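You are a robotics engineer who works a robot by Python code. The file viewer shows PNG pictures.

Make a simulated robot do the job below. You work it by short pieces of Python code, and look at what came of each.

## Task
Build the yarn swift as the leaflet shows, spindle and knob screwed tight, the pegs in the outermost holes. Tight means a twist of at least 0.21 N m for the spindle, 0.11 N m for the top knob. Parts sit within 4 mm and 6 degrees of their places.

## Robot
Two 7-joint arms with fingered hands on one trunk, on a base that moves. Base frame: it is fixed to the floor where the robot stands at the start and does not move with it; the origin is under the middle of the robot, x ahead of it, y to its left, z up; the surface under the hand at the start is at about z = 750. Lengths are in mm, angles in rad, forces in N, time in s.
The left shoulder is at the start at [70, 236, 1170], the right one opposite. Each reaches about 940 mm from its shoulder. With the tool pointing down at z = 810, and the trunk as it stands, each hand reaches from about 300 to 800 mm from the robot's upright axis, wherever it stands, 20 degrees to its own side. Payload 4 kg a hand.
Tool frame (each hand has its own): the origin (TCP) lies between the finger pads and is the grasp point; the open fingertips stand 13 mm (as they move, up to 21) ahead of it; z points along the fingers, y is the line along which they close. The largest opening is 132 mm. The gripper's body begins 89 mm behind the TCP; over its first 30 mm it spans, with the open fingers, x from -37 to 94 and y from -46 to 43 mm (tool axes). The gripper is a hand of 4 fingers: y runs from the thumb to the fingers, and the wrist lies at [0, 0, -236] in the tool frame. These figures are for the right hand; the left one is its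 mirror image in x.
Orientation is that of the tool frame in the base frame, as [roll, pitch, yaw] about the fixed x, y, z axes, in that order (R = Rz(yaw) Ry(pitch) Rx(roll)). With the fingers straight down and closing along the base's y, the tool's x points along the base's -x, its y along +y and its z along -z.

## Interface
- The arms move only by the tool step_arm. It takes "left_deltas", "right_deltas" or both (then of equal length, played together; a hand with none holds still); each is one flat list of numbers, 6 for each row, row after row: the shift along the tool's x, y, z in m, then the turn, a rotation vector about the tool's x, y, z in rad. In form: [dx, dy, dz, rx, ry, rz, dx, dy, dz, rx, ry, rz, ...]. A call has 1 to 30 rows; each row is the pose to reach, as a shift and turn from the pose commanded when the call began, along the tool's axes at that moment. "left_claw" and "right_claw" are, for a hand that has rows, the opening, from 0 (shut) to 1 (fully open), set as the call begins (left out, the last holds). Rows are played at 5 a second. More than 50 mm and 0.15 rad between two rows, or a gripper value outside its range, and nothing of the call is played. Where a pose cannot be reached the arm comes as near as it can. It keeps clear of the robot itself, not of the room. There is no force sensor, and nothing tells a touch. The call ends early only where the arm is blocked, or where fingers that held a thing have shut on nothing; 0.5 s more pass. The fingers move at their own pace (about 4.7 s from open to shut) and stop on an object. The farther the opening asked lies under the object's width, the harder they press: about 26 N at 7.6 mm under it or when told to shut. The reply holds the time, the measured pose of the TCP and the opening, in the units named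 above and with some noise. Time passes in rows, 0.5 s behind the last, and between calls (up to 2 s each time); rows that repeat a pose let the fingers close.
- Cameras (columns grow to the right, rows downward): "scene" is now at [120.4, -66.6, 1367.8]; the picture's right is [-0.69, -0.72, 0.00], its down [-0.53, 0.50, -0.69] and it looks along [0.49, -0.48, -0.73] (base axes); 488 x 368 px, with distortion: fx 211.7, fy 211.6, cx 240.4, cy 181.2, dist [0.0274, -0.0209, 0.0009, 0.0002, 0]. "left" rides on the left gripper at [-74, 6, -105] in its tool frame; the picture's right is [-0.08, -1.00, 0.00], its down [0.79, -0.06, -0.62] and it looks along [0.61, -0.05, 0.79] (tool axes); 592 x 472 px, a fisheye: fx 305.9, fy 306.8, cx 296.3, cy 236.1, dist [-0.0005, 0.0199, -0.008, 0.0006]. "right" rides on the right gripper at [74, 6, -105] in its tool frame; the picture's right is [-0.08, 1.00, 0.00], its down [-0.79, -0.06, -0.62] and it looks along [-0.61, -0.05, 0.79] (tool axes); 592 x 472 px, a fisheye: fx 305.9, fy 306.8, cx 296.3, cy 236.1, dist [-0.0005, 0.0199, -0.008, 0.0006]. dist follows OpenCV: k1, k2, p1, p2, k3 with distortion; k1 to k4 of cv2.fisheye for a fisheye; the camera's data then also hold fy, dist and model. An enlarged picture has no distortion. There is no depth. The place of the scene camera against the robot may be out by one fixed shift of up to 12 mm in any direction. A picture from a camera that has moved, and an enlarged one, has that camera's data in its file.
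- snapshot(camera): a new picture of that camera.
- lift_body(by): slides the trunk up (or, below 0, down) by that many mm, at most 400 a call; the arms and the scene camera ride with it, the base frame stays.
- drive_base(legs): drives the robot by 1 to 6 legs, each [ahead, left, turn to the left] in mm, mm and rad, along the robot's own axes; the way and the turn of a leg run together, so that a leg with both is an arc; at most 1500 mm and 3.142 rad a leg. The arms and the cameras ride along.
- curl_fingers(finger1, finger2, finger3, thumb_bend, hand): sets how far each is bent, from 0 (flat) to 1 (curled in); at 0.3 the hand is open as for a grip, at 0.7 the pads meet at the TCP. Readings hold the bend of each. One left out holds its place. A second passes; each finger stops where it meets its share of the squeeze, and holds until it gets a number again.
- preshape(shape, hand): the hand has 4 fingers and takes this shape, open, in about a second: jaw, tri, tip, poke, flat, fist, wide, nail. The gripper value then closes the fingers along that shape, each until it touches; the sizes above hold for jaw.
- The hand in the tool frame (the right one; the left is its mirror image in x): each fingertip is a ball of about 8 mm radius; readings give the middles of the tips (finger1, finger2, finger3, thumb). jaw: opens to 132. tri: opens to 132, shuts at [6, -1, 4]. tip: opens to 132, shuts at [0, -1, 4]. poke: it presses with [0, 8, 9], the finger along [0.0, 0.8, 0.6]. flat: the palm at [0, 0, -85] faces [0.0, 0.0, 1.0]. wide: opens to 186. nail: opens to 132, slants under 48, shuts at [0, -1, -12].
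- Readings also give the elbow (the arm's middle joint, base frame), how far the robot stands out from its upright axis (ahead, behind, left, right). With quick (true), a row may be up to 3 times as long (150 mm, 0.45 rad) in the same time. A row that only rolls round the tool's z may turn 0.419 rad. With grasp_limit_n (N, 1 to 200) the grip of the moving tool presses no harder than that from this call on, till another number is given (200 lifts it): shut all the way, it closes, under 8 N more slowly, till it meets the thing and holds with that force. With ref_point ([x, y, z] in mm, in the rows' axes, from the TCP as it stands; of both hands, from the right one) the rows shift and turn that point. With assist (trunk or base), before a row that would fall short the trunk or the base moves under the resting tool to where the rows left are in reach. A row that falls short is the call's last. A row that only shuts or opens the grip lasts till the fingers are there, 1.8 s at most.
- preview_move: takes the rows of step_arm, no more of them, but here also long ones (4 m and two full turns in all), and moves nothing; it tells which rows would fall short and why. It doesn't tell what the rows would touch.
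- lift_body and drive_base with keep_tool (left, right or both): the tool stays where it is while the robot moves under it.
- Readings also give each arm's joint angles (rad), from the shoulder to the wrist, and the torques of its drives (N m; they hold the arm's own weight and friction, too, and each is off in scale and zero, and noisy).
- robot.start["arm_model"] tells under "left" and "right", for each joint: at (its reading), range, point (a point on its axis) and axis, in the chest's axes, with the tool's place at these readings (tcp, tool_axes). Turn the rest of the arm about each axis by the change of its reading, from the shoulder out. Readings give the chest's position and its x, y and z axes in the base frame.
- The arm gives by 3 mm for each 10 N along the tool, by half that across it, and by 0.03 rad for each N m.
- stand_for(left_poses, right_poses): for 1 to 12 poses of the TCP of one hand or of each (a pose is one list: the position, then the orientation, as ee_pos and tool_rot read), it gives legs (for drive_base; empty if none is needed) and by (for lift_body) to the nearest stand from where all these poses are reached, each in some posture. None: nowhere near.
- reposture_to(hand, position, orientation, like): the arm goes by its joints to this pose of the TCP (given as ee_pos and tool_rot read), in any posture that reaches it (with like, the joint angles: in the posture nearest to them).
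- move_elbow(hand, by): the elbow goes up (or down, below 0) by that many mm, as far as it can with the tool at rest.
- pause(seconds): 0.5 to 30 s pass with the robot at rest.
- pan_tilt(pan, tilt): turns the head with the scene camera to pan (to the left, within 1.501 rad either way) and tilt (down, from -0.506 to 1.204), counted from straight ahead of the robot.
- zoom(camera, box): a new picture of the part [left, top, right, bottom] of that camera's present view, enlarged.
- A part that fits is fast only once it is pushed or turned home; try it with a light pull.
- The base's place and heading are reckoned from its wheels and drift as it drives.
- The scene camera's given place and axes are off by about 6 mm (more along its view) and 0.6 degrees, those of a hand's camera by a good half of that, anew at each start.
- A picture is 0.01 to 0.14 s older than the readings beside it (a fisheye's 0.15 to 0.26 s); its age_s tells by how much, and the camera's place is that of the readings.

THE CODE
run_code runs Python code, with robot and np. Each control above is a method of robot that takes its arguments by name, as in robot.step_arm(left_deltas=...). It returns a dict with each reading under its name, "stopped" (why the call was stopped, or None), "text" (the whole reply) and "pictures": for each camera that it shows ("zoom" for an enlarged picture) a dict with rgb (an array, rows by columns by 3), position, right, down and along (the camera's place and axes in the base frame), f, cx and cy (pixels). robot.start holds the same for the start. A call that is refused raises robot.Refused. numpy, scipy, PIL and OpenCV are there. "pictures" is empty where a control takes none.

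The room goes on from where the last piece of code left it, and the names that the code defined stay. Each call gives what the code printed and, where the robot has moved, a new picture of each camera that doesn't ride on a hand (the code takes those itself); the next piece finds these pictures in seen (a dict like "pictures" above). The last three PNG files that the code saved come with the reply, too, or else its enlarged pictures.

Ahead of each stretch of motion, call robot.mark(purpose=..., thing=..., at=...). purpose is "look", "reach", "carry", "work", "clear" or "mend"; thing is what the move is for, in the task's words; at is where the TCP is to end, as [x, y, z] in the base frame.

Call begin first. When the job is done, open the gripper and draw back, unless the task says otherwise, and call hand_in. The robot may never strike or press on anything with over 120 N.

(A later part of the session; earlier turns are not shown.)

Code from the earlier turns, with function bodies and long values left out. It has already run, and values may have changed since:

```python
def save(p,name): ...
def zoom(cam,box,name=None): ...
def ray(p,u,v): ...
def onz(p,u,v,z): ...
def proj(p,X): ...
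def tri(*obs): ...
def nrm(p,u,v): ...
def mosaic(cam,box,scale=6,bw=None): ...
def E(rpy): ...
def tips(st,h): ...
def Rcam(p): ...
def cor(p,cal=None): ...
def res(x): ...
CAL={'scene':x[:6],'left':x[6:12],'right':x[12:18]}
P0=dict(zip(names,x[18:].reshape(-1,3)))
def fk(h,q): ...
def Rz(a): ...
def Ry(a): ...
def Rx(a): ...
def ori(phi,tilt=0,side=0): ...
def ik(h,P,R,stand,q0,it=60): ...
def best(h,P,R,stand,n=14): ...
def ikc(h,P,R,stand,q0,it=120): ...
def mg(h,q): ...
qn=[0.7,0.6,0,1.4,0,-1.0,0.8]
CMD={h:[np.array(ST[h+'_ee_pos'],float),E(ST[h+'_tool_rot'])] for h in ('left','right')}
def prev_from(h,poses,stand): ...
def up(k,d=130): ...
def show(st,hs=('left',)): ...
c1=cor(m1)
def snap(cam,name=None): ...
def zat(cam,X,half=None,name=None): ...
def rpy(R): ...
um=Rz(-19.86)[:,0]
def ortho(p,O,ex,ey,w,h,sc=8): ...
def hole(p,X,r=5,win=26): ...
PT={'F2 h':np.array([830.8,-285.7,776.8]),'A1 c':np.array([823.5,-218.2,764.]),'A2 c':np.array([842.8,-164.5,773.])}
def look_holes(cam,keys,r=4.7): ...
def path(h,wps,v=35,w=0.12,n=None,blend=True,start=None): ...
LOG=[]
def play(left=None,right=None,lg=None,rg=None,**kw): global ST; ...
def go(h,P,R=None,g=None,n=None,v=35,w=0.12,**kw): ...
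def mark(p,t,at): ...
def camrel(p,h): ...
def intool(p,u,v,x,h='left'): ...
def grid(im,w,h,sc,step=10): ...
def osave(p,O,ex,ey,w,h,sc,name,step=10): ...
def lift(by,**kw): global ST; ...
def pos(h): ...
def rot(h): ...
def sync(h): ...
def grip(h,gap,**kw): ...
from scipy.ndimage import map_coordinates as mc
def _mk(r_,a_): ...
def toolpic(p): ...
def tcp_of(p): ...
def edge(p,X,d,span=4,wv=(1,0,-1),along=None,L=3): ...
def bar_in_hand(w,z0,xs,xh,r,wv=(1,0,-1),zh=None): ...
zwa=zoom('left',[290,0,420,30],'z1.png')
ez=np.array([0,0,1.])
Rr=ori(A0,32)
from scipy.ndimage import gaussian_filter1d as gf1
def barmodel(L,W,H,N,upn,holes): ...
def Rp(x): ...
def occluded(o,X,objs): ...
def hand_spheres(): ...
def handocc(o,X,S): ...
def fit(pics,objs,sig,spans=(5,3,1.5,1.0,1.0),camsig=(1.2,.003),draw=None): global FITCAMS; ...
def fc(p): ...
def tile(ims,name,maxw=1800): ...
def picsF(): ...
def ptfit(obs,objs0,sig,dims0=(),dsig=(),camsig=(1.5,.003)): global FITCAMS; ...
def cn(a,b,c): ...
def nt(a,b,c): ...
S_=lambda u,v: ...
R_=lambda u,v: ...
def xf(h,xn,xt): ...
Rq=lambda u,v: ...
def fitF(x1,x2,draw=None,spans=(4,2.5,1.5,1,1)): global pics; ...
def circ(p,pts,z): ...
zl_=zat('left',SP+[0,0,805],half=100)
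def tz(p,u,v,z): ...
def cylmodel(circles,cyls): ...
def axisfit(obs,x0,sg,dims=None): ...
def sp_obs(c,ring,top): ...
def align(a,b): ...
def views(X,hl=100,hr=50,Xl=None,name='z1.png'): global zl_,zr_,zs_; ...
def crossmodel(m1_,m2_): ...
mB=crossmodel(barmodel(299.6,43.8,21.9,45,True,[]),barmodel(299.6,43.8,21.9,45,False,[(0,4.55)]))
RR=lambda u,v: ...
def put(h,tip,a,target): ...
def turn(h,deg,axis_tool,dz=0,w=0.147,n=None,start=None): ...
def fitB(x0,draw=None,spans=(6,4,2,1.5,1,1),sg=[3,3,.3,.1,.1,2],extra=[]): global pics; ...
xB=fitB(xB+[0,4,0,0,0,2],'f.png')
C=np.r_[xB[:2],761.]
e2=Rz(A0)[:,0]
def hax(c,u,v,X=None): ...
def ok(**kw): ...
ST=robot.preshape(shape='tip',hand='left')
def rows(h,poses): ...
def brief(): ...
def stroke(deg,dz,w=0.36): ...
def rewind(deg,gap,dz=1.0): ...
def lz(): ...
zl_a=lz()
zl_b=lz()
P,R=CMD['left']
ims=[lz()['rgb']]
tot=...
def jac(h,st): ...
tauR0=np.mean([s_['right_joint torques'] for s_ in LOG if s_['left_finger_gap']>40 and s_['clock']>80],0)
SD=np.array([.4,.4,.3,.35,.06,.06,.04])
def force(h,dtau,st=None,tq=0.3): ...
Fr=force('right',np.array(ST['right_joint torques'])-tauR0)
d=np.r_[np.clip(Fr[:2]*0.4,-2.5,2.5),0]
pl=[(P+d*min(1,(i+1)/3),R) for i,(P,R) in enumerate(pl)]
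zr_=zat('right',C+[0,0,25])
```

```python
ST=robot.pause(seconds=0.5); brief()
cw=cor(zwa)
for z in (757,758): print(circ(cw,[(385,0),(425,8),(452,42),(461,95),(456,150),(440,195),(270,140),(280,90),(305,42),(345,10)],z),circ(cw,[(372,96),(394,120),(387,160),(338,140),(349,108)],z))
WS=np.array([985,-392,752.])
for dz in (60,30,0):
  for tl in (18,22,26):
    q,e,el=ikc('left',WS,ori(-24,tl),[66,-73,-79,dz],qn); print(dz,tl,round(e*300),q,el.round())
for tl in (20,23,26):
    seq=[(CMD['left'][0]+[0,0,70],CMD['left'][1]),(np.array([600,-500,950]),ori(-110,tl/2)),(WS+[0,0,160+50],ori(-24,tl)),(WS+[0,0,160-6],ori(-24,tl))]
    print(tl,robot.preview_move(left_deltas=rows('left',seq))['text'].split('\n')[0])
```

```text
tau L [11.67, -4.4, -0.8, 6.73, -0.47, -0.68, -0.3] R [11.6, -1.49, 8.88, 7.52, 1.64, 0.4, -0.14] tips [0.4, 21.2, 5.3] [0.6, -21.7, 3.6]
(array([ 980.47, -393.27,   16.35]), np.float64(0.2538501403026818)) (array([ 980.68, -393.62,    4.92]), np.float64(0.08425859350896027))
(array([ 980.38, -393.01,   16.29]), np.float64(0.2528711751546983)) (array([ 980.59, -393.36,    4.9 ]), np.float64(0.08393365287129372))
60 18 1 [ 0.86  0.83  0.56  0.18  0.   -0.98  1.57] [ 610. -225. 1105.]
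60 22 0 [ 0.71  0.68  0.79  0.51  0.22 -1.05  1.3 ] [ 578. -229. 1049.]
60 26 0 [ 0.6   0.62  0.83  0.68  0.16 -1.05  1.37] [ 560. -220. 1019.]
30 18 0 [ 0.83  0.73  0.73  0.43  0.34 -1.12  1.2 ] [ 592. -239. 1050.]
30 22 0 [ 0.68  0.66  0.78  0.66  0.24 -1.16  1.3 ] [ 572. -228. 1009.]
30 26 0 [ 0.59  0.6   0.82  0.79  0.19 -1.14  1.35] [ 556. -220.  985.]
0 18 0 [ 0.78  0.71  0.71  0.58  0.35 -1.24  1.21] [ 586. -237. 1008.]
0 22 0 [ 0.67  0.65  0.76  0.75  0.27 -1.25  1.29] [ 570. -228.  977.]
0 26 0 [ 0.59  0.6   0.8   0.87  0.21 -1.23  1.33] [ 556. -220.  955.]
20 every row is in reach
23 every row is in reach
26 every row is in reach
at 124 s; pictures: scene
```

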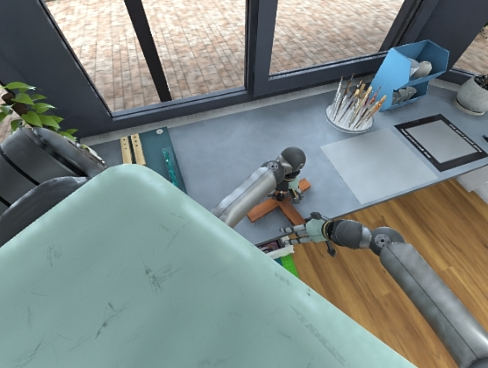

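```python
WS=np.array([981.5,-392.8,752.]); print('wall',(onz(c1,580,97,750)-WS)@um)
Rw=ori(-204,-18)
seq=[(CMD['left'][0]+[0,0,70],CMD['left'][1]),(np.array([650,-500,940]),ori(-207,-10)),(WS+[0,0,160+50],Rw),(WS+[0,0,160-8]+3*um,Rw)]
t=robot.preview_move(left_deltas=rows('left',seq))['text']; print(t)
assert 'every row' in t
mark('clear','spindle',CMD['left'][0]+[0,0,70])
ST=robot.preshape(shape='nail',hand='left'); print(ST['left_fingertips'])
zr_sp=zat('right',C+[0,0,35]); zl_sp=lz()
mark('reach','washer',WS)
pl=path('left',seq[:3],v=42)
pr=[tuple(CMD['right'])]*4+path('right',[(np.r_[(C-265*e2)[:2],800],Rr)],n=10)
ok(left=pl,right=pr); play(left=pl,right=pr,lg=45,rg=90); show(ST,('left','right'))
zr_=zat('right',pos('left')); zl_=snap('left'); tile([zr_sp['rgb'][::-1,::-1],zl_['rgb'],zr_['rgb'][::-1,::-1]],'z1.png')
```

```text
wall 90.38965671771754
every row is in reach
left fingertips at the last pose, as now bent (base frame): [[933.0, -455.0, 893.0], [975.0, -414.0, 899.0], [972.0, -475.0, 907.0], [993.0, -374.0, 901.0]]
[[-22.7, 101.6, -10.5], [-0.1, 70.6, 6.3], [23.0, 100.3, -9.9], [0.1, -71.4, 5.2]]
Traceback (most recent call last):
  File "code61", line 13, in <module>
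    ok(left=pl,right=pr); play(left=pl,right=pr,lg=45,rg=90); show(ST,('left','right'))
    ~~^^^^^^^^^^^^^^^^^^
  File "code53", line 9, in ok
    t=robot.preview_move(**{h+'_deltas':rows(h,v[:30]) for h,v in kw.items()})['text']
      ~~~~~~~~~~~~~~~~~~^^^^^^^^^^^^^^^^^^^^^^^^^^^^^^^^^^^^^^^^^^^^^^^^^^^^^^
Refused: give rows for one hand, or as many for the one as for the other
at 124 s; pictures: scene, 512_zoom.png, 513_zoom.png
```

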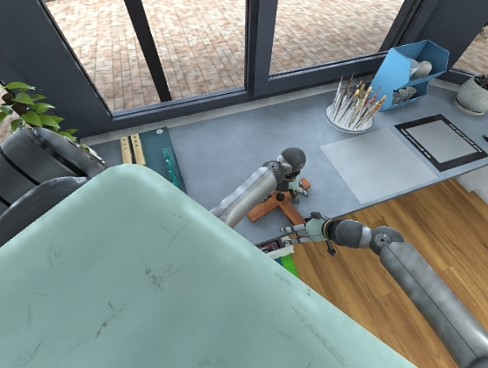

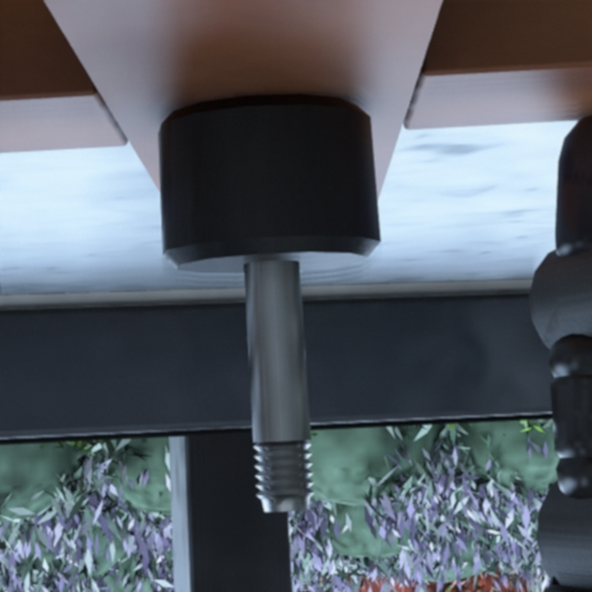

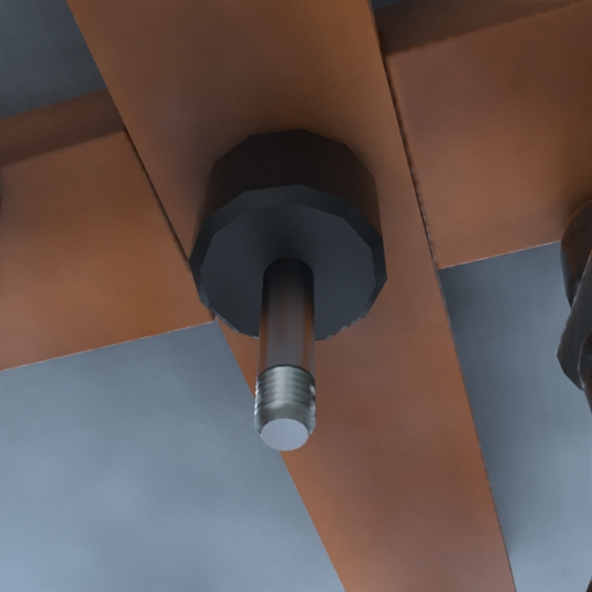

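```python
def ok(**kw):
    N=min(30,max(len(v) for v in kw.values()))
    t=robot.preview_move(**{h+'_deltas':rows(h,(list(v)+[v[-1]]*N)[:N]) for h,v in kw.items()})['text']
    if 'every row is in reach' not in t: raise RuntimeError(t)
ok(left=pl,right=pr); play(left=pl,right=pr,lg=45,rg=80); show(ST,('left','right'))
zr_=zat('right',pos('left')); zl_=snap('left'); zw1=zat('left',WS+[0,0,6]); tile([zw1['rgb'],zl_['rgb'],zr_['rgb'][::-1,::-1]],'z1.png')
zs_=zat('scene',C); zr_b=zat('right',C+[0,0,20],half=130); zr_c=zat('right',C+[0,0,35])
xB,=fit([zs_,zr_b,zr_c],[(mB,xB+[0,-2,0,0,0,-1])],[[3,3,.3,.1,.1,2]],spans=(6,4,2,1.5,1,1),camsig=(1.5,.002),draw='f.png'); print(xB)
```

```text
left cmd [ 981.5 -392.8  962. ] err [-2.1  2.2 -0.7] mrad [-3.9  1.9 -2.5] gap 43.6
right cmd [  56.51 -519.51  800.  ] err [-0.31 -0.59  1.5 ] mrad [-0.6 -0.4 -2.3] gap 79.9
t 129.1 stopped None chest [65.9, -73.8, 1349.7]
left [979.4, -390.6, 961.3] [3.137, -0.314, -0.42] gap 43.6 
 q [0.62, 0.773, 0.707, 0.738, -0.337, -1.365, -1.257] 
 tau [12.59, 17.44, 1.02, 7.21, 0.17, 0.14, 0.01] 
 tips [[-23.0, 102.5, -12.0], [0.0, 30.8, -11.1], [23.0, 103.0, -11.7], [0.8, -31.5, -13.0]] elbow [600.7, -206.2, 1171.8]
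right [56.2, -520.1, 801.5] [-3.141, 0.559, 2.986] gap 79.9 
 q [0.531, 0.824, -1.148, 1.805, -0.757, -0.372, -0.782] 
 tau [8.55, 5.03, 7.16, 5.67, 0.74, 0.27, 0.04] 
 tips [[23.1, 100.2, -9.9], [0.3, 48.1, 5.0], [-23.2, 97.2, -7.8], [-0.4, -48.3, 2.8]] elbow [-347.5, -375.4, 1135.9]
   * left joints allow a turn about the tool's z of [2.618, -5.76]
   * right joints allow a turn about the tool's z of [4.189, -2.443]
scene [-0.04  0.47  0.45] [ 0.9  -0.41  1.3 ]
right [0.12 0.06 0.03] [ 0.99  0.89 -0.28]
[ 319.33 -556.68  749.64    0.03    0.02   -9.03]
at 129 s; pictures: scene, z1.png, f.png
```

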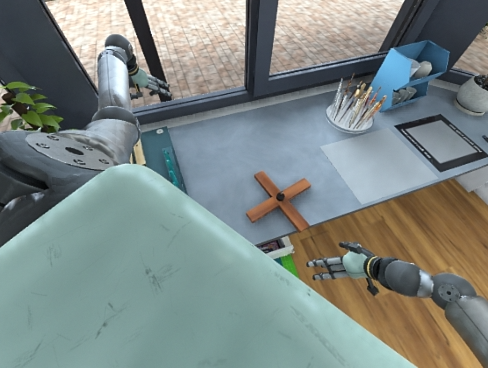

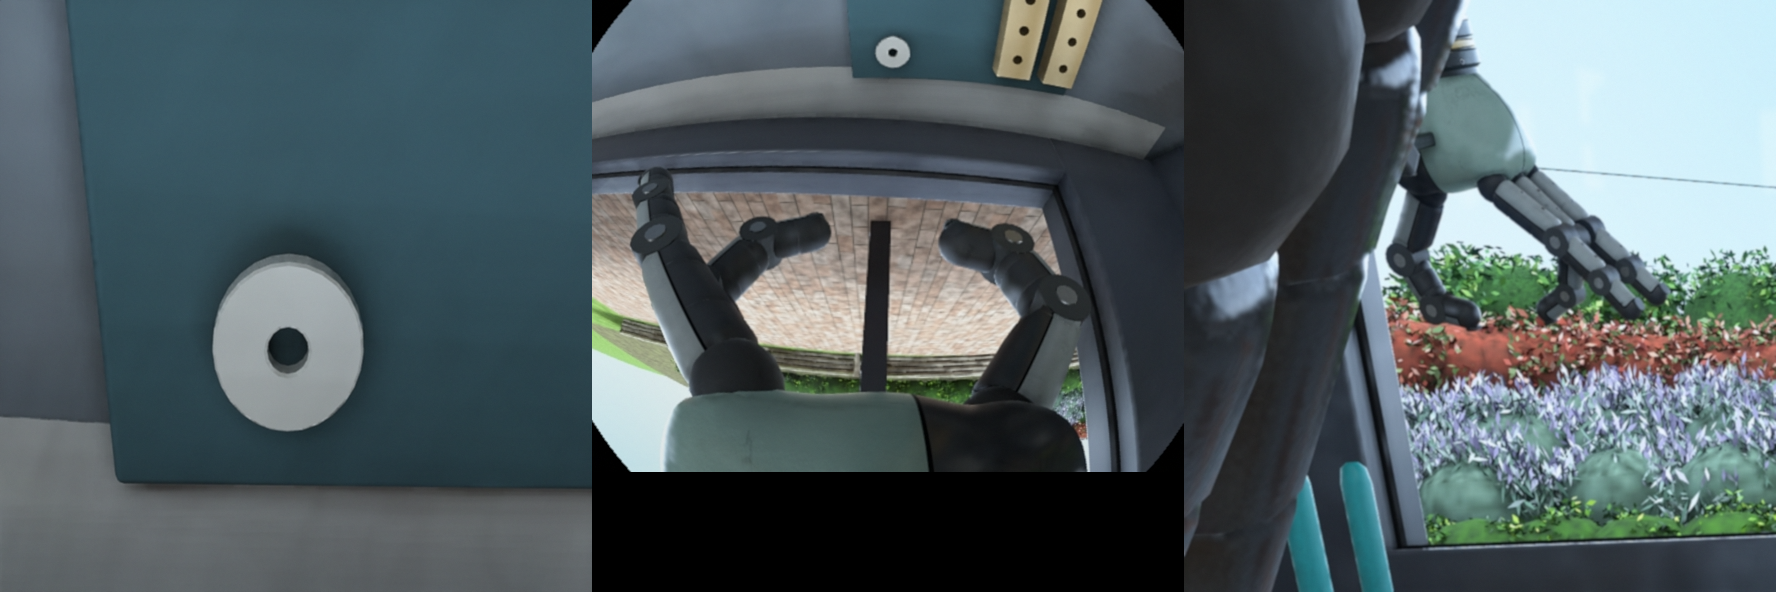

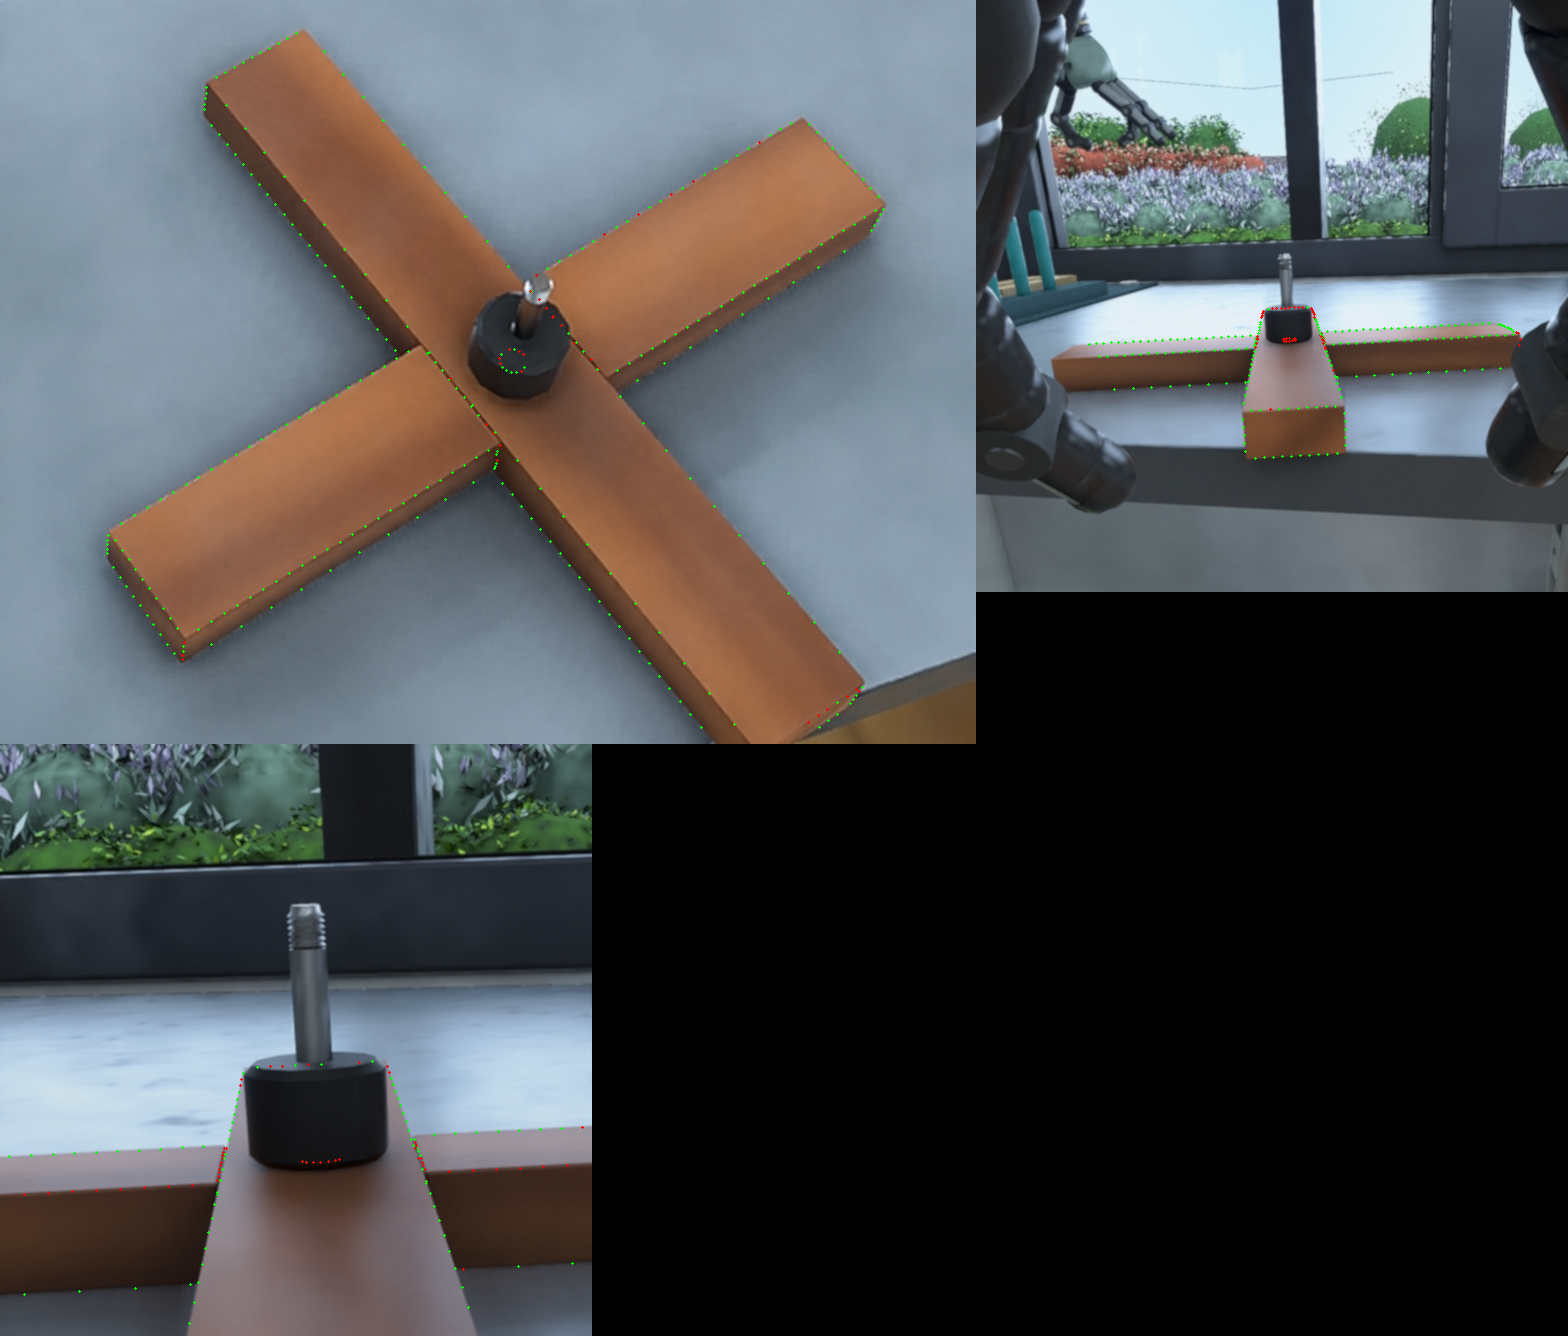

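```python
C=np.r_[xB[:2],761.]; A0=xB[5]; e2=Rz(A0)[:,0]; e1=Rz(A0)[:,1]
print('spindle top',hax(cor(zr_c),591-305,591-(905-744)))
print(onz(cor(zw1),288,348,758.5),tcp_of(zw1)[0])
for k in ('A1 h1','A1 h2','A2 h1','A2 h2'): PT[k]=P0[k].copy()
look_holes('left',['A1 h1','A1 h2','A2 h1','A2 h2'])
lift(-160); show(ST,('left','right'))
zw2=zat('left',WS+[0,0,6]); zn=zoom('left',[190,130,410,330]); zn['cam']='left'; zl_=snap('left'); tile([zw2['rgb'],zn['rgb'],zl_['rgb']],'z1.png')
```

```text
spindle top [ 319.25 -557.17  826.94]
[ 985.17 -395.28  758.5 ] [ 979.46 -392.2   963.17]
A1 h1 [1016.78 -282.01  771.83] d [3.04 4.84 0.  ] r 4.86 e 0.03 [270.91 362.33]
A1 h2 [ 987.85 -272.33  772.15] d [3.03 4.26 0.  ] r 4.85 e 0.03 [284.86 254.59]
A2 h1 [1034.13 -234.62  771.87] d [ 1.33 -1.63  0.  ] r 4.86 e 0.03 [224.74 369.64]
A2 h2 [1005.54 -224.24  771.73] d [ 0.72 -1.39  0.  ] r 4.86 e 0.03 [228.15 334.8 ]
left moved [  -0.1    0.8 -159.7] None
right moved [   0.9    0.8 -160.7] None
t 131.6 stopped None chest [66.7, -73.6, 1191.5]
left [979.3, -389.8, 801.6] [3.139, -0.315, -0.419] gap 43.6 
 q [0.613, 0.768, 0.712, 0.75, -0.339, -1.37, -1.253] 
 tau [13.07, 17.49, 0.69, 6.65, 0.24, 0.22, 0.01] 
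 tips [[-23.0, 102.5, -12.0], [0.0, 30.8, -11.1], [23.0, 103.0, -11.7], [0.8, -31.5, -13.0]] elbow [596.1, -202.5, 1010.6]
right [57.1, -519.3, 640.8] [-3.141, 0.559, 2.986] gap 79.9 
 q [0.536, 0.827, -1.155, 1.808, -0.752, -0.37, -0.78] 
 tau [7.91, 4.73, 6.92, 5.95, 0.88, 0.26, -0.11] 
 tips [[22.4, 100.9, -10.1], [0.3, 48.1, 5.0], [-23.2, 97.2, -7.8], [-0.4, -48.3, 2.8]] elbow [-349.4, -375.2, 979.3]
at 132 s; pictures: scene, z1.png
```

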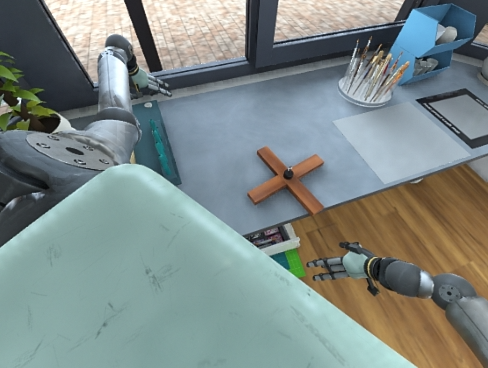

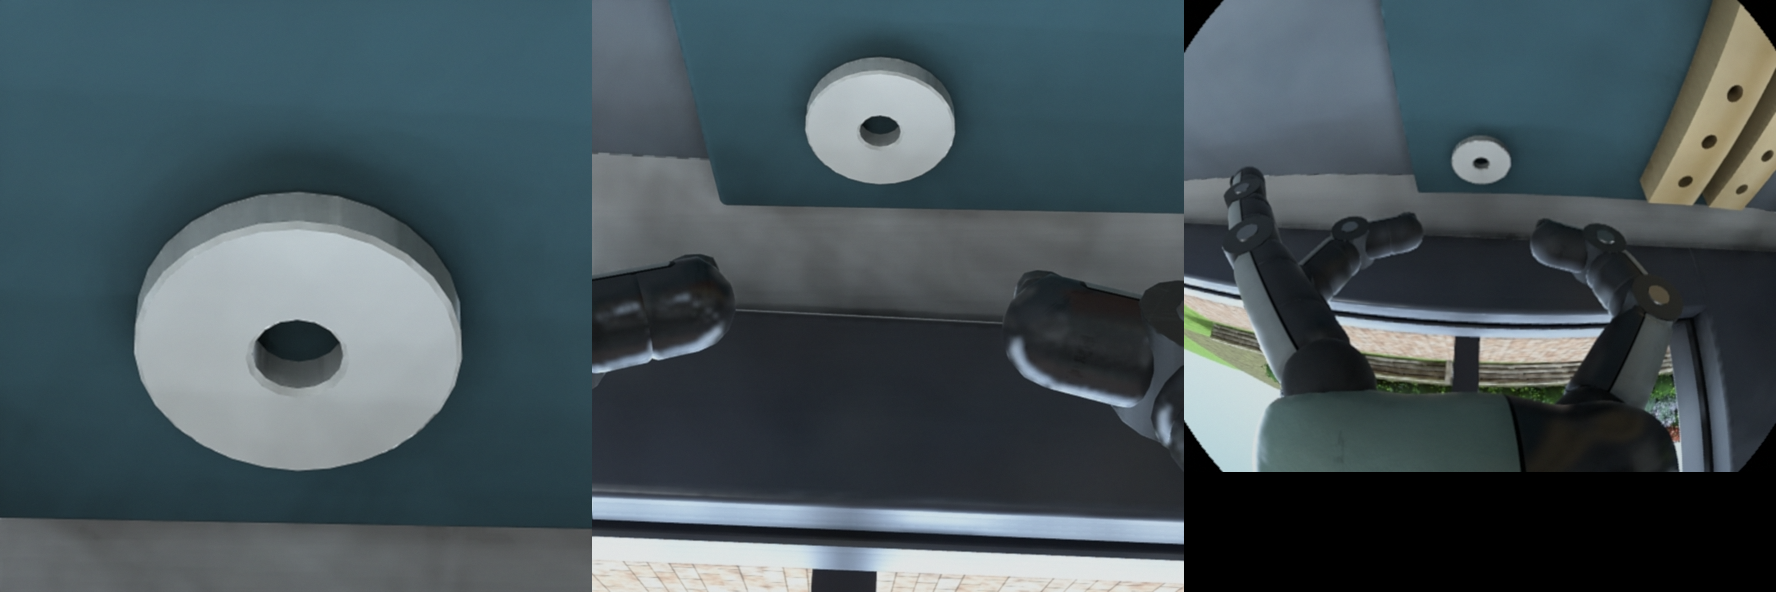

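```python
CAL['left']=CAL['left']+[1.35,-.47,-.37,0,0,0]
print(tri((cor(zw1),288,348),(cor(zw2),298,357)))
rim=[(298,221),(370,235),(430,272),(461,335),(440,410),(380,456),(298,470),(215,455),(155,405),(135,340),(165,274),(225,235)]
for z in (756,758,760): print(z,circ(cor(zw2),rim,z),onz(cor(zw2),298,357,z))
print('tcp',tcp_of(zw2)[0],pos('left'))
Xn=onz(cor(zw2),298,221,758); print('thick',hax(cor(zw2),298,192,Xn),hax(cor(zw2),298,229,Xn))
print('finger',tz(zn,736-592,297,-11),'nail',tz(zn,695-592,255,-2),tz(zn,714-592,260,-2),'thumb',tz(zn,1003-592,330,-13),'nail',tz(zn,1040-592,271,-2),tz(zn,1020-592,278,-2))
```

```text
(array([ 985.07, -393.27,  758.82]), [0.5, 0.5])
756 (array([ 987.64, -393.69,   16.49]), np.float64(0.12903520071413177)) [ 987.66 -393.72  756.  ]
758 (array([ 985.93, -393.04,   16.23]), np.float64(0.12699874492503607)) [ 985.95 -393.07  758.  ]
760 (array([ 984.21, -392.38,   15.96]), np.float64(0.1249622891359463)) [ 984.24 -392.41  760.  ]
tcp [ 979.92 -391.47  801.87] [ 979.3 -389.8  801.6]
thick [ 970.52 -387.65  753.87] [ 970.57 -387.54  759.12]
finger [ -1.94  22.42 -11.  ] nail [-3.59 30.66 -2.  ] [-2.8  27.47 -2.  ] thumb [  0.11 -22.01 -13.  ] nail [ -4.74 -29.14  -2.  ] [ -2.99 -25.95  -2.  ]
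at 132 s; pictures: none, as the robot has not moved
```

```python
R=CMD['left'][1]@Rx(-1.5)
Pt=np.array([984.7,-392.6,0])-R@[0,0,-11]; Pt[2]=753.0
P=CMD['left'][0]+Pt-tcp_of(zw2)[0]
pl=path('left',[(P+[0,0,15],R),(P,R)],v=10); ok(left=pl); play(left=pl); show(ST)
zn=zoom('left',[190,130,410,330]); zn['cam']='left'; zl_=snap('left'); zs_=zat('scene',WS,half=25); tile([zn['rgb'],zl_['rgb'],zs_['rgb']],'z1.png'); print(tcp_of(zn)[0],Pt)
```

```text
left cmd [ 989.27 -395.58  753.13] err [-1.27  3.28  1.97] mrad [ 2.1 -8.4  0.6] gap 43.9
t 133.5 stopped None chest [66.5, -73.6, 1191.5]
left [988.0, -392.3, 755.1] [3.121, -0.321, -0.42] gap 43.9 
 q [0.67, 0.81, 0.642, 0.51, -0.281, -1.176, -1.307] 
 tau [11.5, 14.33, 1.04, 6.08, -0.12, -0.11, 0.16] 
 tips [[-23.0, 102.5, -12.0], [0.0, 30.8, -11.1], [23.0, 103.0, -11.7], [0.8, -31.5, -13.0]] elbow [607.9, -209.7, 1029.7]
   * left joints allow a turn about the tool's z of [2.094, -5.236]
[ 987.14 -393.55  755.84] [ 987.69 -394.25  753.  ]
at 133 s; pictures: scene, z1.png
```

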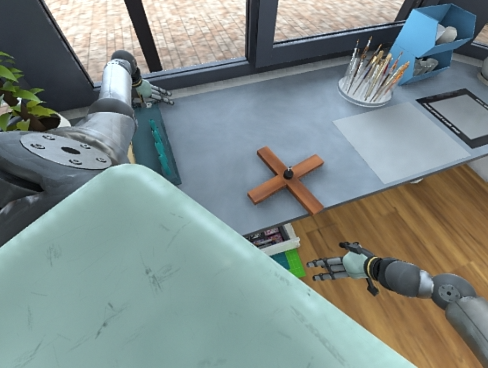

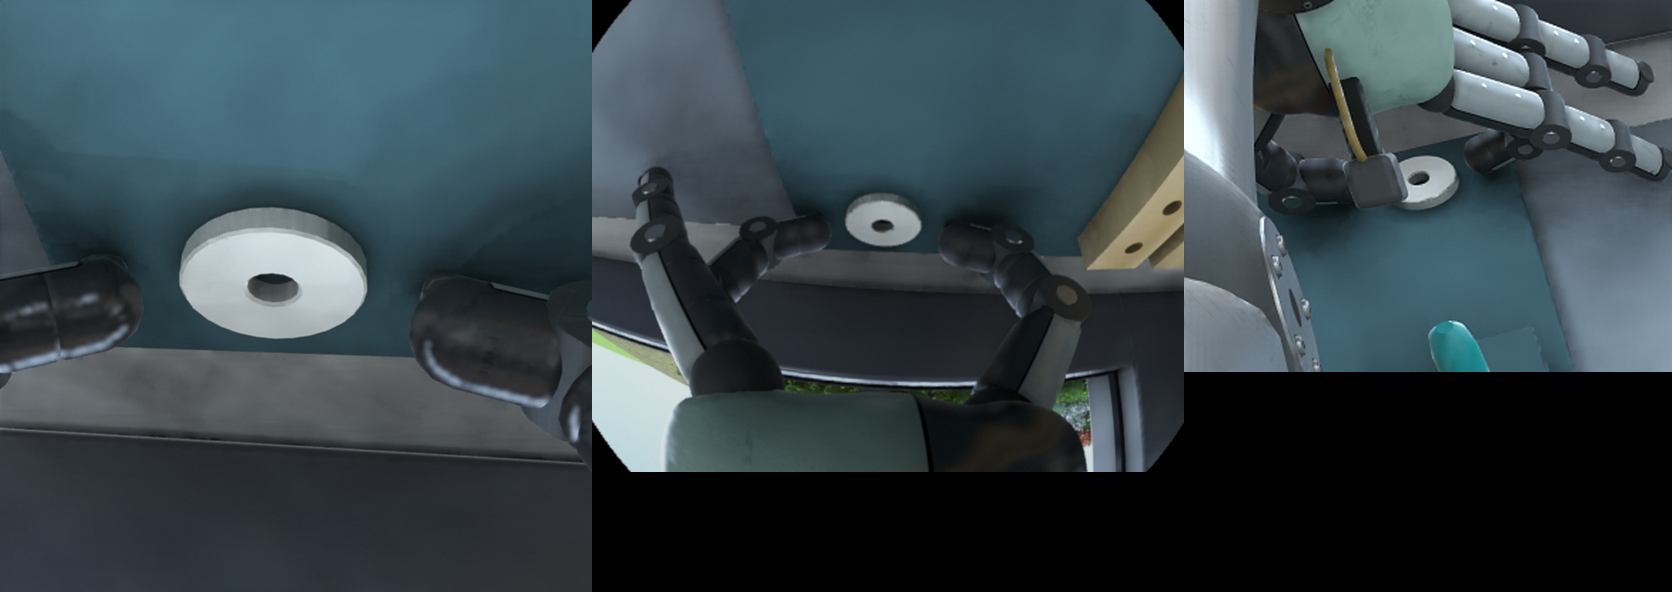

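```python
def ring_fit(p,O,a,r,c=None,span=1.5,wv=(1,1,1),sel=None,fixa=.01):
    "fit a circle's outline: returns centre, axis"
    c=c or cor(p); g=p['rgb'].astype(np.float32)@np.array(wv,np.float32)
    for it in range(3):
        u_=np.cross(a,[0,1,0]); u_/=np.linalg.norm(u_); v_=np.cross(a,u_); ob=[]
        for an in np.linspace(0,2*np.pi,48,endpoint=False):
            d=u_*np.cos(an)+v_*np.sin(an)
            if sel is not None and not sel(d): continue
            s=np.linspace(-span,span,61); uv=proj(c,O+(r+s)[:,None]*d); pr=np.abs(gf1(mc(g,[uv[:,1],uv[:,0]],order=1,mode='nearest'),2,order=1)); ob.append((c,*uv[pr.argmax()],'circ',0,r,.15))
        O,a=axisfit(ob,np.r_[O,a[0]/abs(a[2]),a[1]/abs(a[2]),np.sign(a[2])],np.array([5,5,5,fixa,fixa]))
    return O,a
upt=rot('left').T@ez; print(upt)
rim=[(273,226),(325,234),(360,258),(367,285),(352,315),(315,333),(275,338),(225,329),(190,305),(179,277),(195,246),(230,230)]
ct=cor(toolpic(zn))
Ow,aw=axisfit([(ct,u,v,'circ',-.7,16,.2) for u,v in rim]+[(ct,273,291,'pt',0,0,.2)],np.r_[0,0,-5,upt[0]/-upt[2],upt[1]/-upt[2],-1],np.array([5,5,5,.003,.003]))
for i,t in enumerate(ST['left_fingertips']): print(i,'ball centre over mat',(np.array(t)-Ow)@upt+5,'ahead',(rot('left')@(np.array(t)-Ow))@Rz(-24)[:,0])
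```

```text
[ 0.32  0.02 -0.95]
O [-2.85  1.27 -8.31] axis [0.314, 0.017, -0.949] rms 1.01
0 ball centre over mat 4.124538621378653 ahead -21.058378271098526
1 ball centre over mat 9.126575519310672 ahead 1.5968402734796532
2 ball centre over mat 18.363411944711252 ahead 22.682750490840558
3 ball centre over mat 9.96424939163281 ahead 2.2312431152082794
at 133 s; pictures: none, as the robot has not moved
```

```python
P,R=CMD['left']; P=P-1.3*Rz(-24)[:,0]
play(left=[(P,R)]*6,lg=20,grasp_limit_n=5); show(ST)
def nz():
    z=zoom('left',[190,130,410,330]); z['cam']='left'; z['st']=ST; return z
zn=nz(); zs_=zat('scene',WS,half=25); tile([zn['rgb'],zs_['rgb']],'z1.png')
```

```text
left cmd [ 988.08 -395.05  753.13] err [-1.48  1.55  1.87] mrad [-5.3 -4.  -1.2] gap 26.8
t 135.1 stopped None chest [66.2, -73.7, 1191.4]
left [986.6, -393.5, 755.0] [3.112, -0.32, -0.419] gap 26.8 
 q [0.661, 0.806, 0.66, 0.522, -0.291, -1.183, -1.304] 
 tau [10.41, 15.57, 0.96, 5.62, 0.18, -0.16, 0.03] 
 tips [[-23.2, 96.0, -7.0], [-0.4, 20.8, -11.2], [23.1, 89.5, -2.5], [-0.5, -22.5, -12.9]] elbow [606.8, -208.7, 1024.4]
   * left joints allow a turn about the tool's z of [2.094, -5.411]
at 135 s; pictures: scene, z1.png
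```

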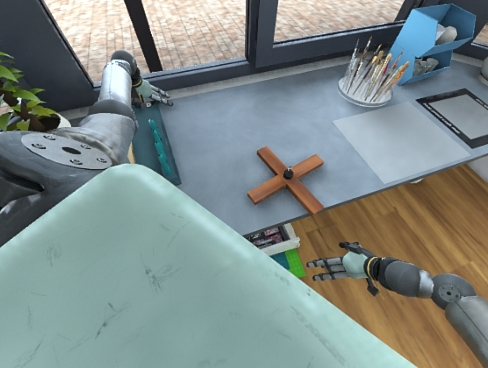

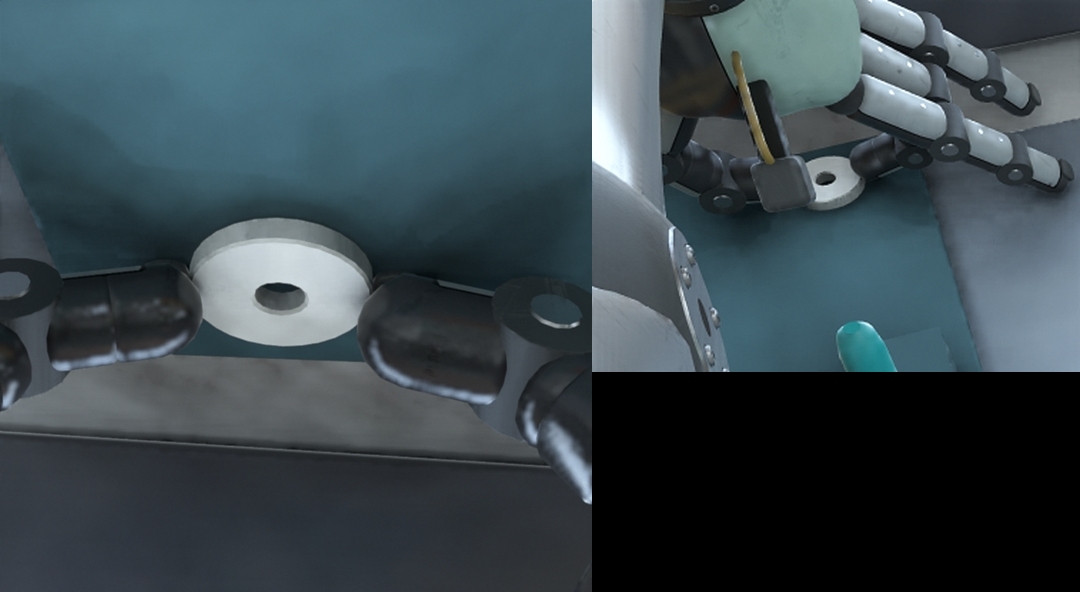

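```python
mark('carry','washer',np.r_[C[:2],795])
P,R=CMD['left']
play(left=[(P+[0,0,dz],R) for dz in (4,11,19,27,35)]); show(ST)
zn=nz(); zs_=zat('scene',WS+[0,0,20],half=25); tile([zn['rgb'],zs_['rgb']],'z1.png')
```

```text
left cmd [ 988.08 -395.05  788.13] err [-1.78  1.45 -1.03] mrad [ 2.  -6.2 -0.7] gap 25.9
t 137.3 stopped None chest [66.8, -73.8, 1191.4]
left [986.3, -393.6, 787.1] [3.12, -0.319, -0.421] gap 25.9 
 q [0.653, 0.801, 0.682, 0.63, -0.333, -1.285, -1.267] 
 tau [13.1, 17.32, 0.91, 6.78, 0.23, 0.23, 0.03] 
 tips [[-23.2, 93.7, -4.2], [0.9, 20.2, -10.9], [23.4, 91.3, -3.3], [1.0, -22.5, -12.4]] elbow [604.3, -204.5, 1023.4]
   * left joints allow a turn about the tool's z of [2.269, -5.585]
at 137 s; pictures: scene, z1.png
```

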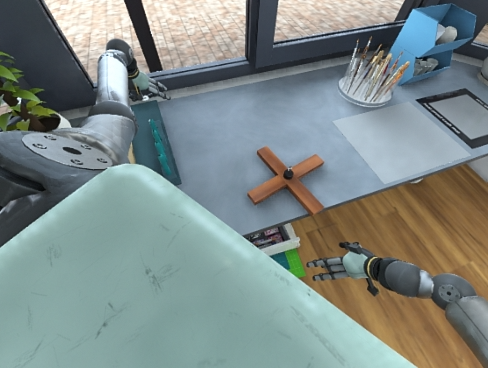

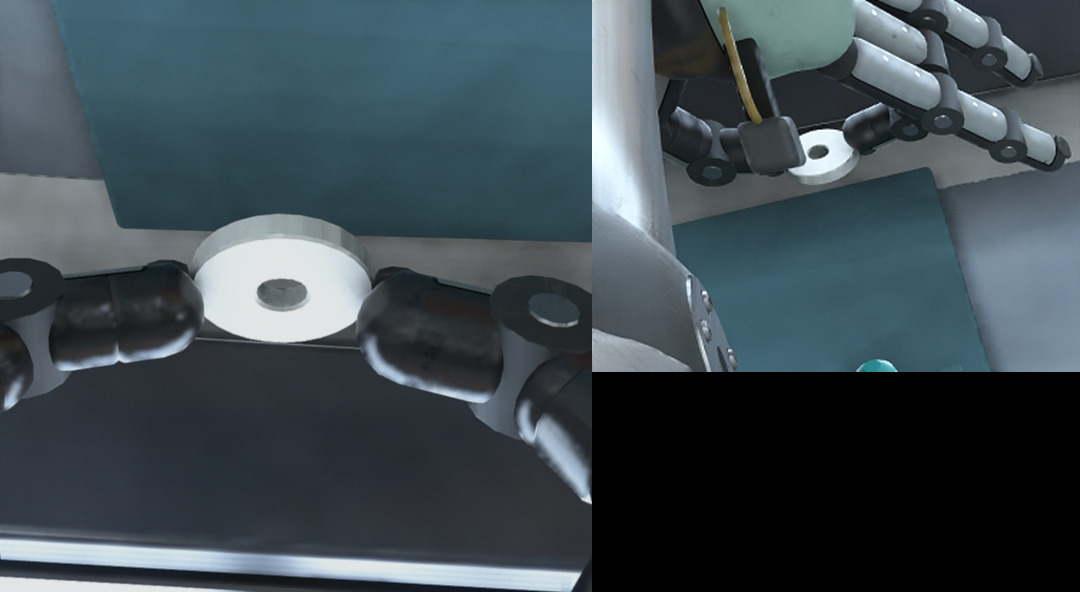

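```python
lift(220)
zn=nz(); ct=cor(toolpic(zn))
rimW=[(282,236),(330,243),(360,262),(371,288),(350,325),(320,337),(283,342),(240,336),(205,316),(194,281),(210,255),(242,240)]
Ow,aw=axisfit([(ct,u,v,'circ',-.7,16,.2) for u,v in rimW]+[(ct,282,296,'pt',0,0,.2)],np.r_[0,0,-8,.35,0.02,-1],np.array([5,5,5,.1,.03]))
R=Rz(-75)@CMD['left'][1]; R=align(R@aw,ez)@R; Pt=np.r_[C[:2],843]-R@Ow; print(R@aw,rot('left')@aw)
sync('left')
pl=path('left',[(Pt+[90,25,30],R),(Pt,R)],v=38); ok(left=pl); play(left=pl); show(ST)
zn2=nz(); zr_=zat('right',C+[0,0,60]); zs_=zat('scene',C+[0,0,60],half=20); tile([zn['rgb'],zn2['rgb'],zr_['rgb'][::-1,::-1],zs_['rgb']],'z1.png')
```

```text
left moved [ -0.1   0.1 219.5] None
right moved [ -0.8   0.3 219.3] None
O [ 2.58 -0.61 -2.67] axis [0.293, -0.014, -0.956] rms 0.7
[0. 0. 1.] [-0.01  0.04  1.  ]
left cmd [ 319.05 -554.92  839.68] err [ 0.35 -0.18 -1.48] mrad [-2.6  3.1  2.3] gap 24.7
t 145.7 stopped None chest [64.6, -75.0, 1409.7]
left [319.4, -555.1, 838.2] [-3.13, -0.301, -1.737] gap 24.7 
 q [0.038, 0.072, -0.091, 1.63, -0.641, -1.323, -1.178] 
 tau [9.84, -0.34, 1.15, 7.1, 0.19, 0.17, 0.1] 
 tips [[-22.8, 95.2, -5.8], [0.9, 20.2, -10.9], [22.5, 90.1, -2.7], [0.0, -22.2, -12.8]] elbow [345.4, -141.2, 1064.8]
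   * left joints allow a turn about the tool's z of [3.84, -2.094]
at 146 s; pictures: scene, z1.png
```

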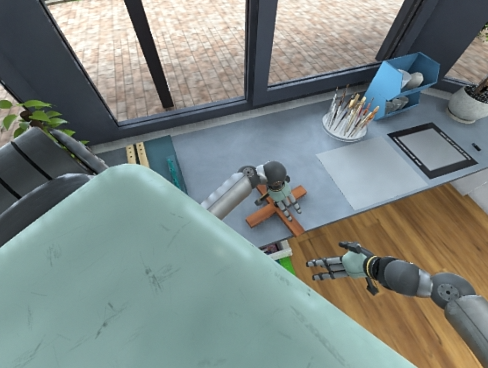

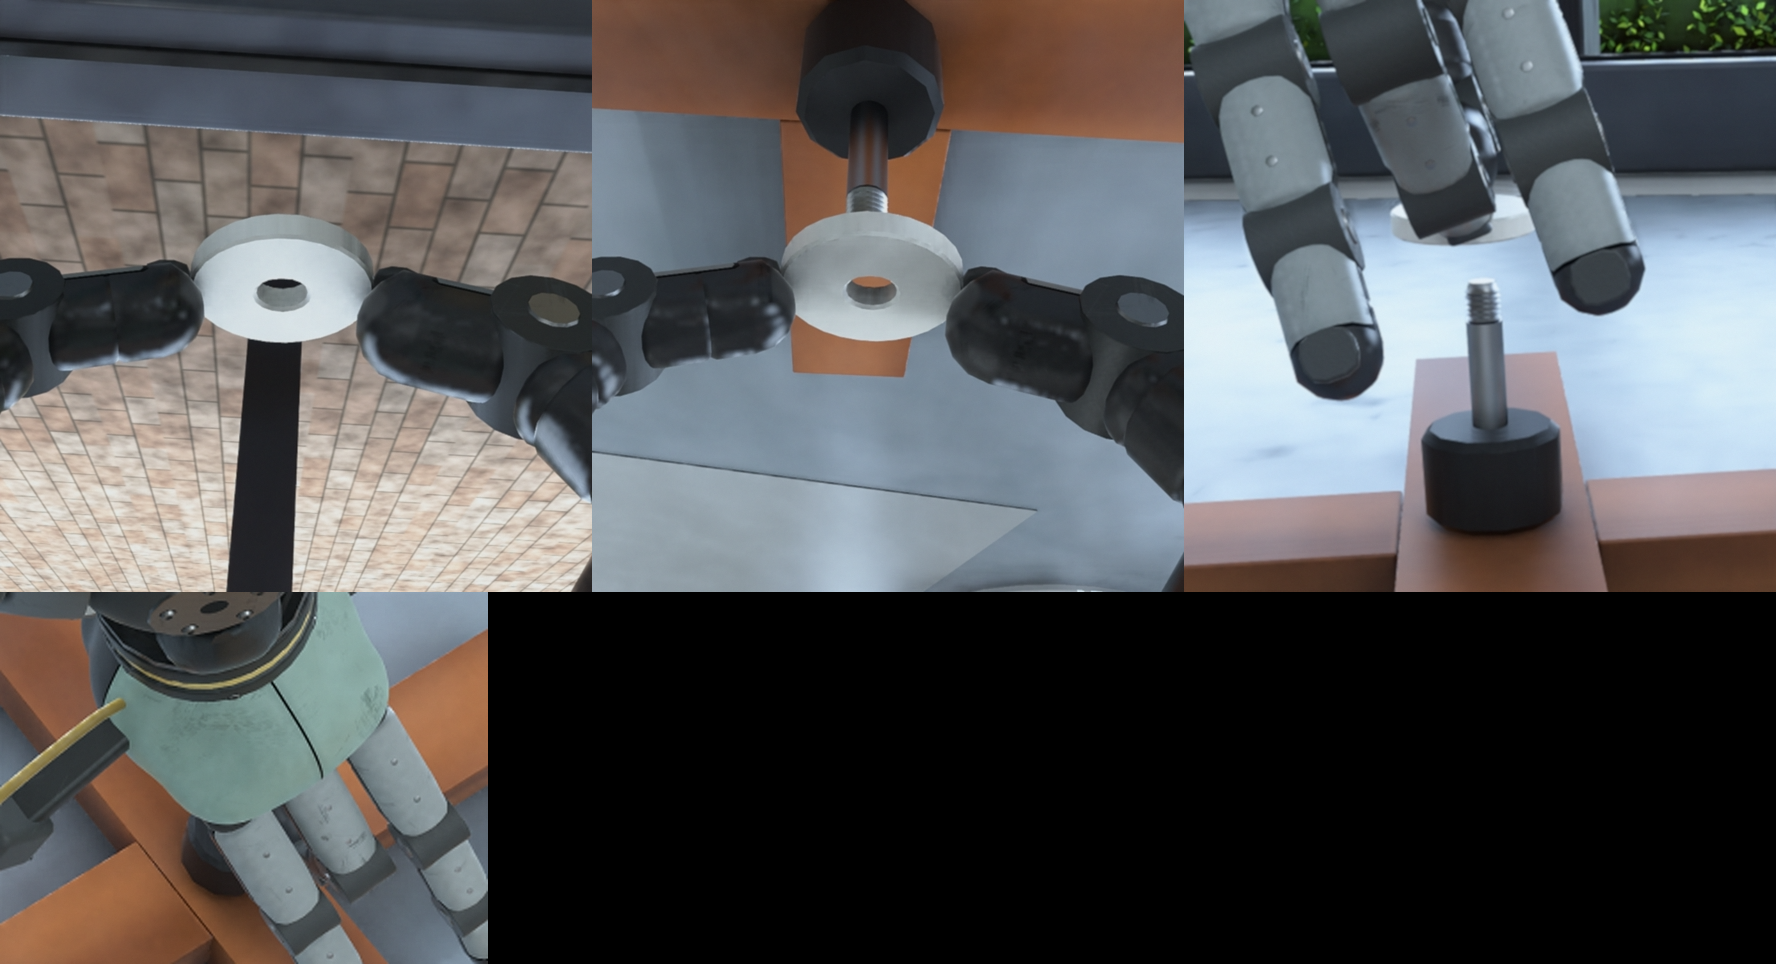

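```python
def lat(c,u,v,X):
    "horizontal unit vector to the right of the view and the signed miss of the ray from the vertical through X"
    o,d=ray(c,u,v); n=np.cross(d,ez); n/=np.linalg.norm(n); return n,(o-X)@n
def offs(items,X=None):
    "items: (cam, pixels on the moving axis (averaged), pixels on the target axis (averaged))"
    X=C if X is None else X; A=[];b=[]
    for c,pm,pt in items:
        m=[lat(c,u,v,X) for u,v in pm]; t=[lat(c,u,v,X) for u,v in pt]
        A.append(np.mean([a[0] for a in m+t],0)[:2]); b.append(np.mean([a[1] for a in m])-np.mean([a[1] for a in t]))
        print('  n',A[-1],'moving',np.array([a[1] for a in m]),'target',np.array([a[1] for a in t]))
    return np.r_[np.linalg.lstsq(np.array(A),np.array(b),rcond=None)[0],0]
R3=lambda u,v:(591-(u-1184),591-v)
cl,cr=cor(zn2),cor(zr_)
d=offs([(cl,[(872-592,294)],[(868.5-592,120),(867-592,198)]),(cr,[R3(1391,221),R3(1391+142,216)],[R3(1483,282),R3(1490,420)])]); print(d)
print('heights',hax(cr,*R3(1483,282)),hax(cr,*R3(1462,226),C+d),hax(cl,872-592,294,C+d),hax(cl,868.5-592,113))
P,R=CMD['left']; go('left',P-d-[0,0,9],n=3)
zn2=nz(); zr_=zat('right',C+[0,0,60]); tile([zn['rgb'],zn2['rgb'],zr_['rgb'][::-1,::-1]],'z1.png')
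```

```text
n [-0.99  0.11] moving [-1.27] target [0.13 0.03]
  n [-0.15 -0.99] moving [-18.27  12.61] target [0.9  0.69]
[1.75 3.4  0.  ]
heights [ 319.18 -557.57  825.72] [ 320.98 -553.93  838.1 ] [ 320.97 -553.27  845.9 ] [ 319.16 -556.66  795.98]
left cmd [ 317.3  -558.32  830.68] err [ 1.6  -1.08  1.72] mrad [-0.7  2.7  2.3] gap 24.7
at 147 s; pictures: scene, z1.png
```

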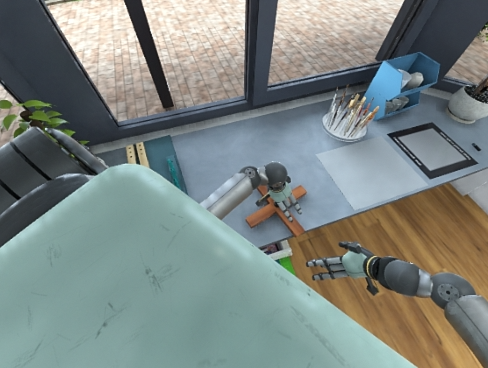

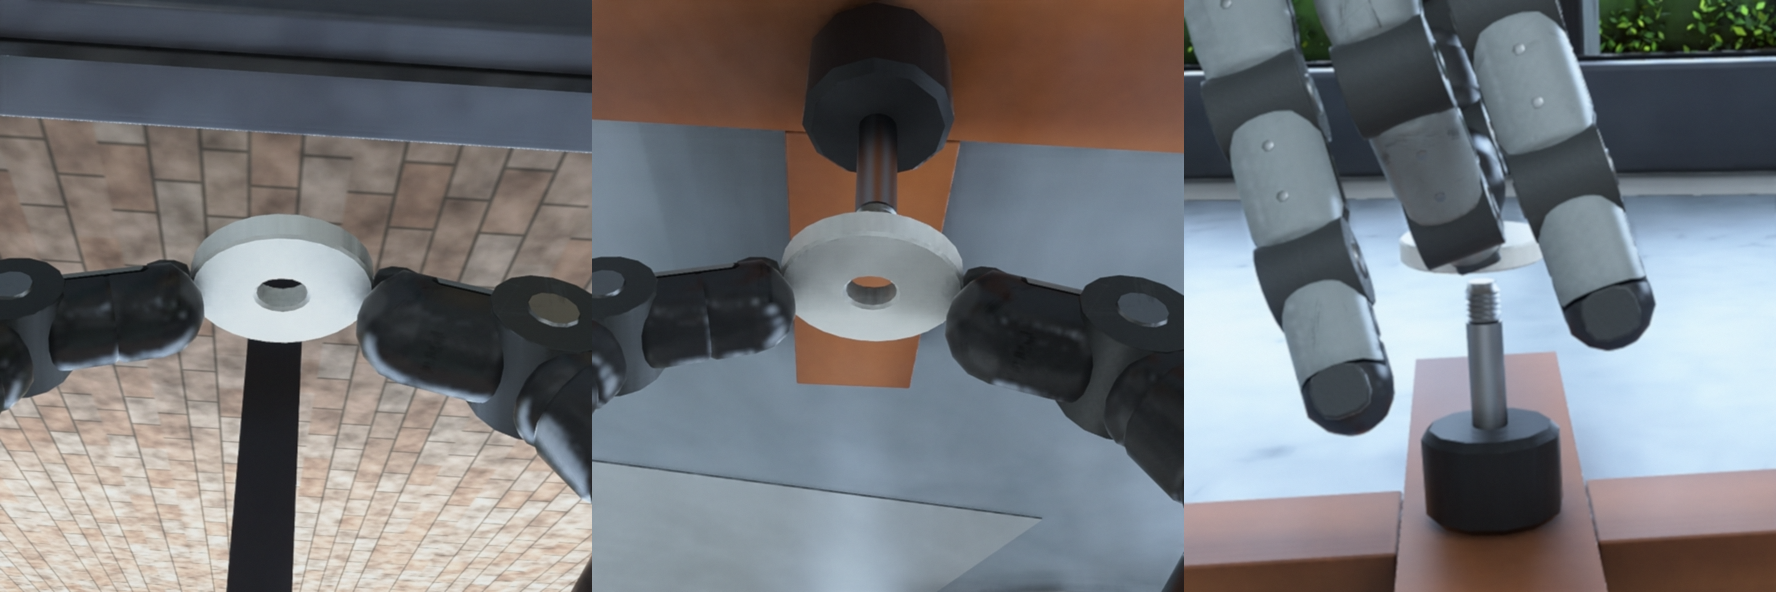

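```python
cl,cr=cor(zn2),cor(zr_)
d=offs([(cl,[(872-592,294)],[(878-592,133),(876.5-592,205)]),(cr,[R3(1399,252),R3(1399+147,247)],[R3(1483,282),R3(1490,420)])]); print(d)
P,R=CMD['left']; play(left=[(P-d-[0,0,1],R),(P-d-[0,0,3],R),(P-d-[0,0,5.5],R)]); brief()
zn2=nz(); zr_=zat('right',C+[0,0,60]); tile([zn['rgb'],zn2['rgb'],zr_['rgb'][::-1,::-1]],'z1.png')
```

```text
n [-0.99  0.1 ] moving [-0.07] target [-0.67 -0.6 ]
  n [-0.16 -0.99] moving [-16.97  15.2 ] target [0.97 0.76]
[-0.37  1.83  0.  ]
left cmd [ 317.67 -560.15  825.18] err [ 0.63 -0.25  1.22] mrad [-0.7  2.7  2.3] gap 24.7
  tau L [10.55, -0.09, 1.17, 6.59, 0.24, 0.2, 0.13] R [8.68, 5.75, 7.36, 6.32, 0.69, 0.2, -0.06] tips [0.9, 20.2, -10.9] [0.0, -22.2, -12.8]
at 147 s; pictures: scene, z1.png
```

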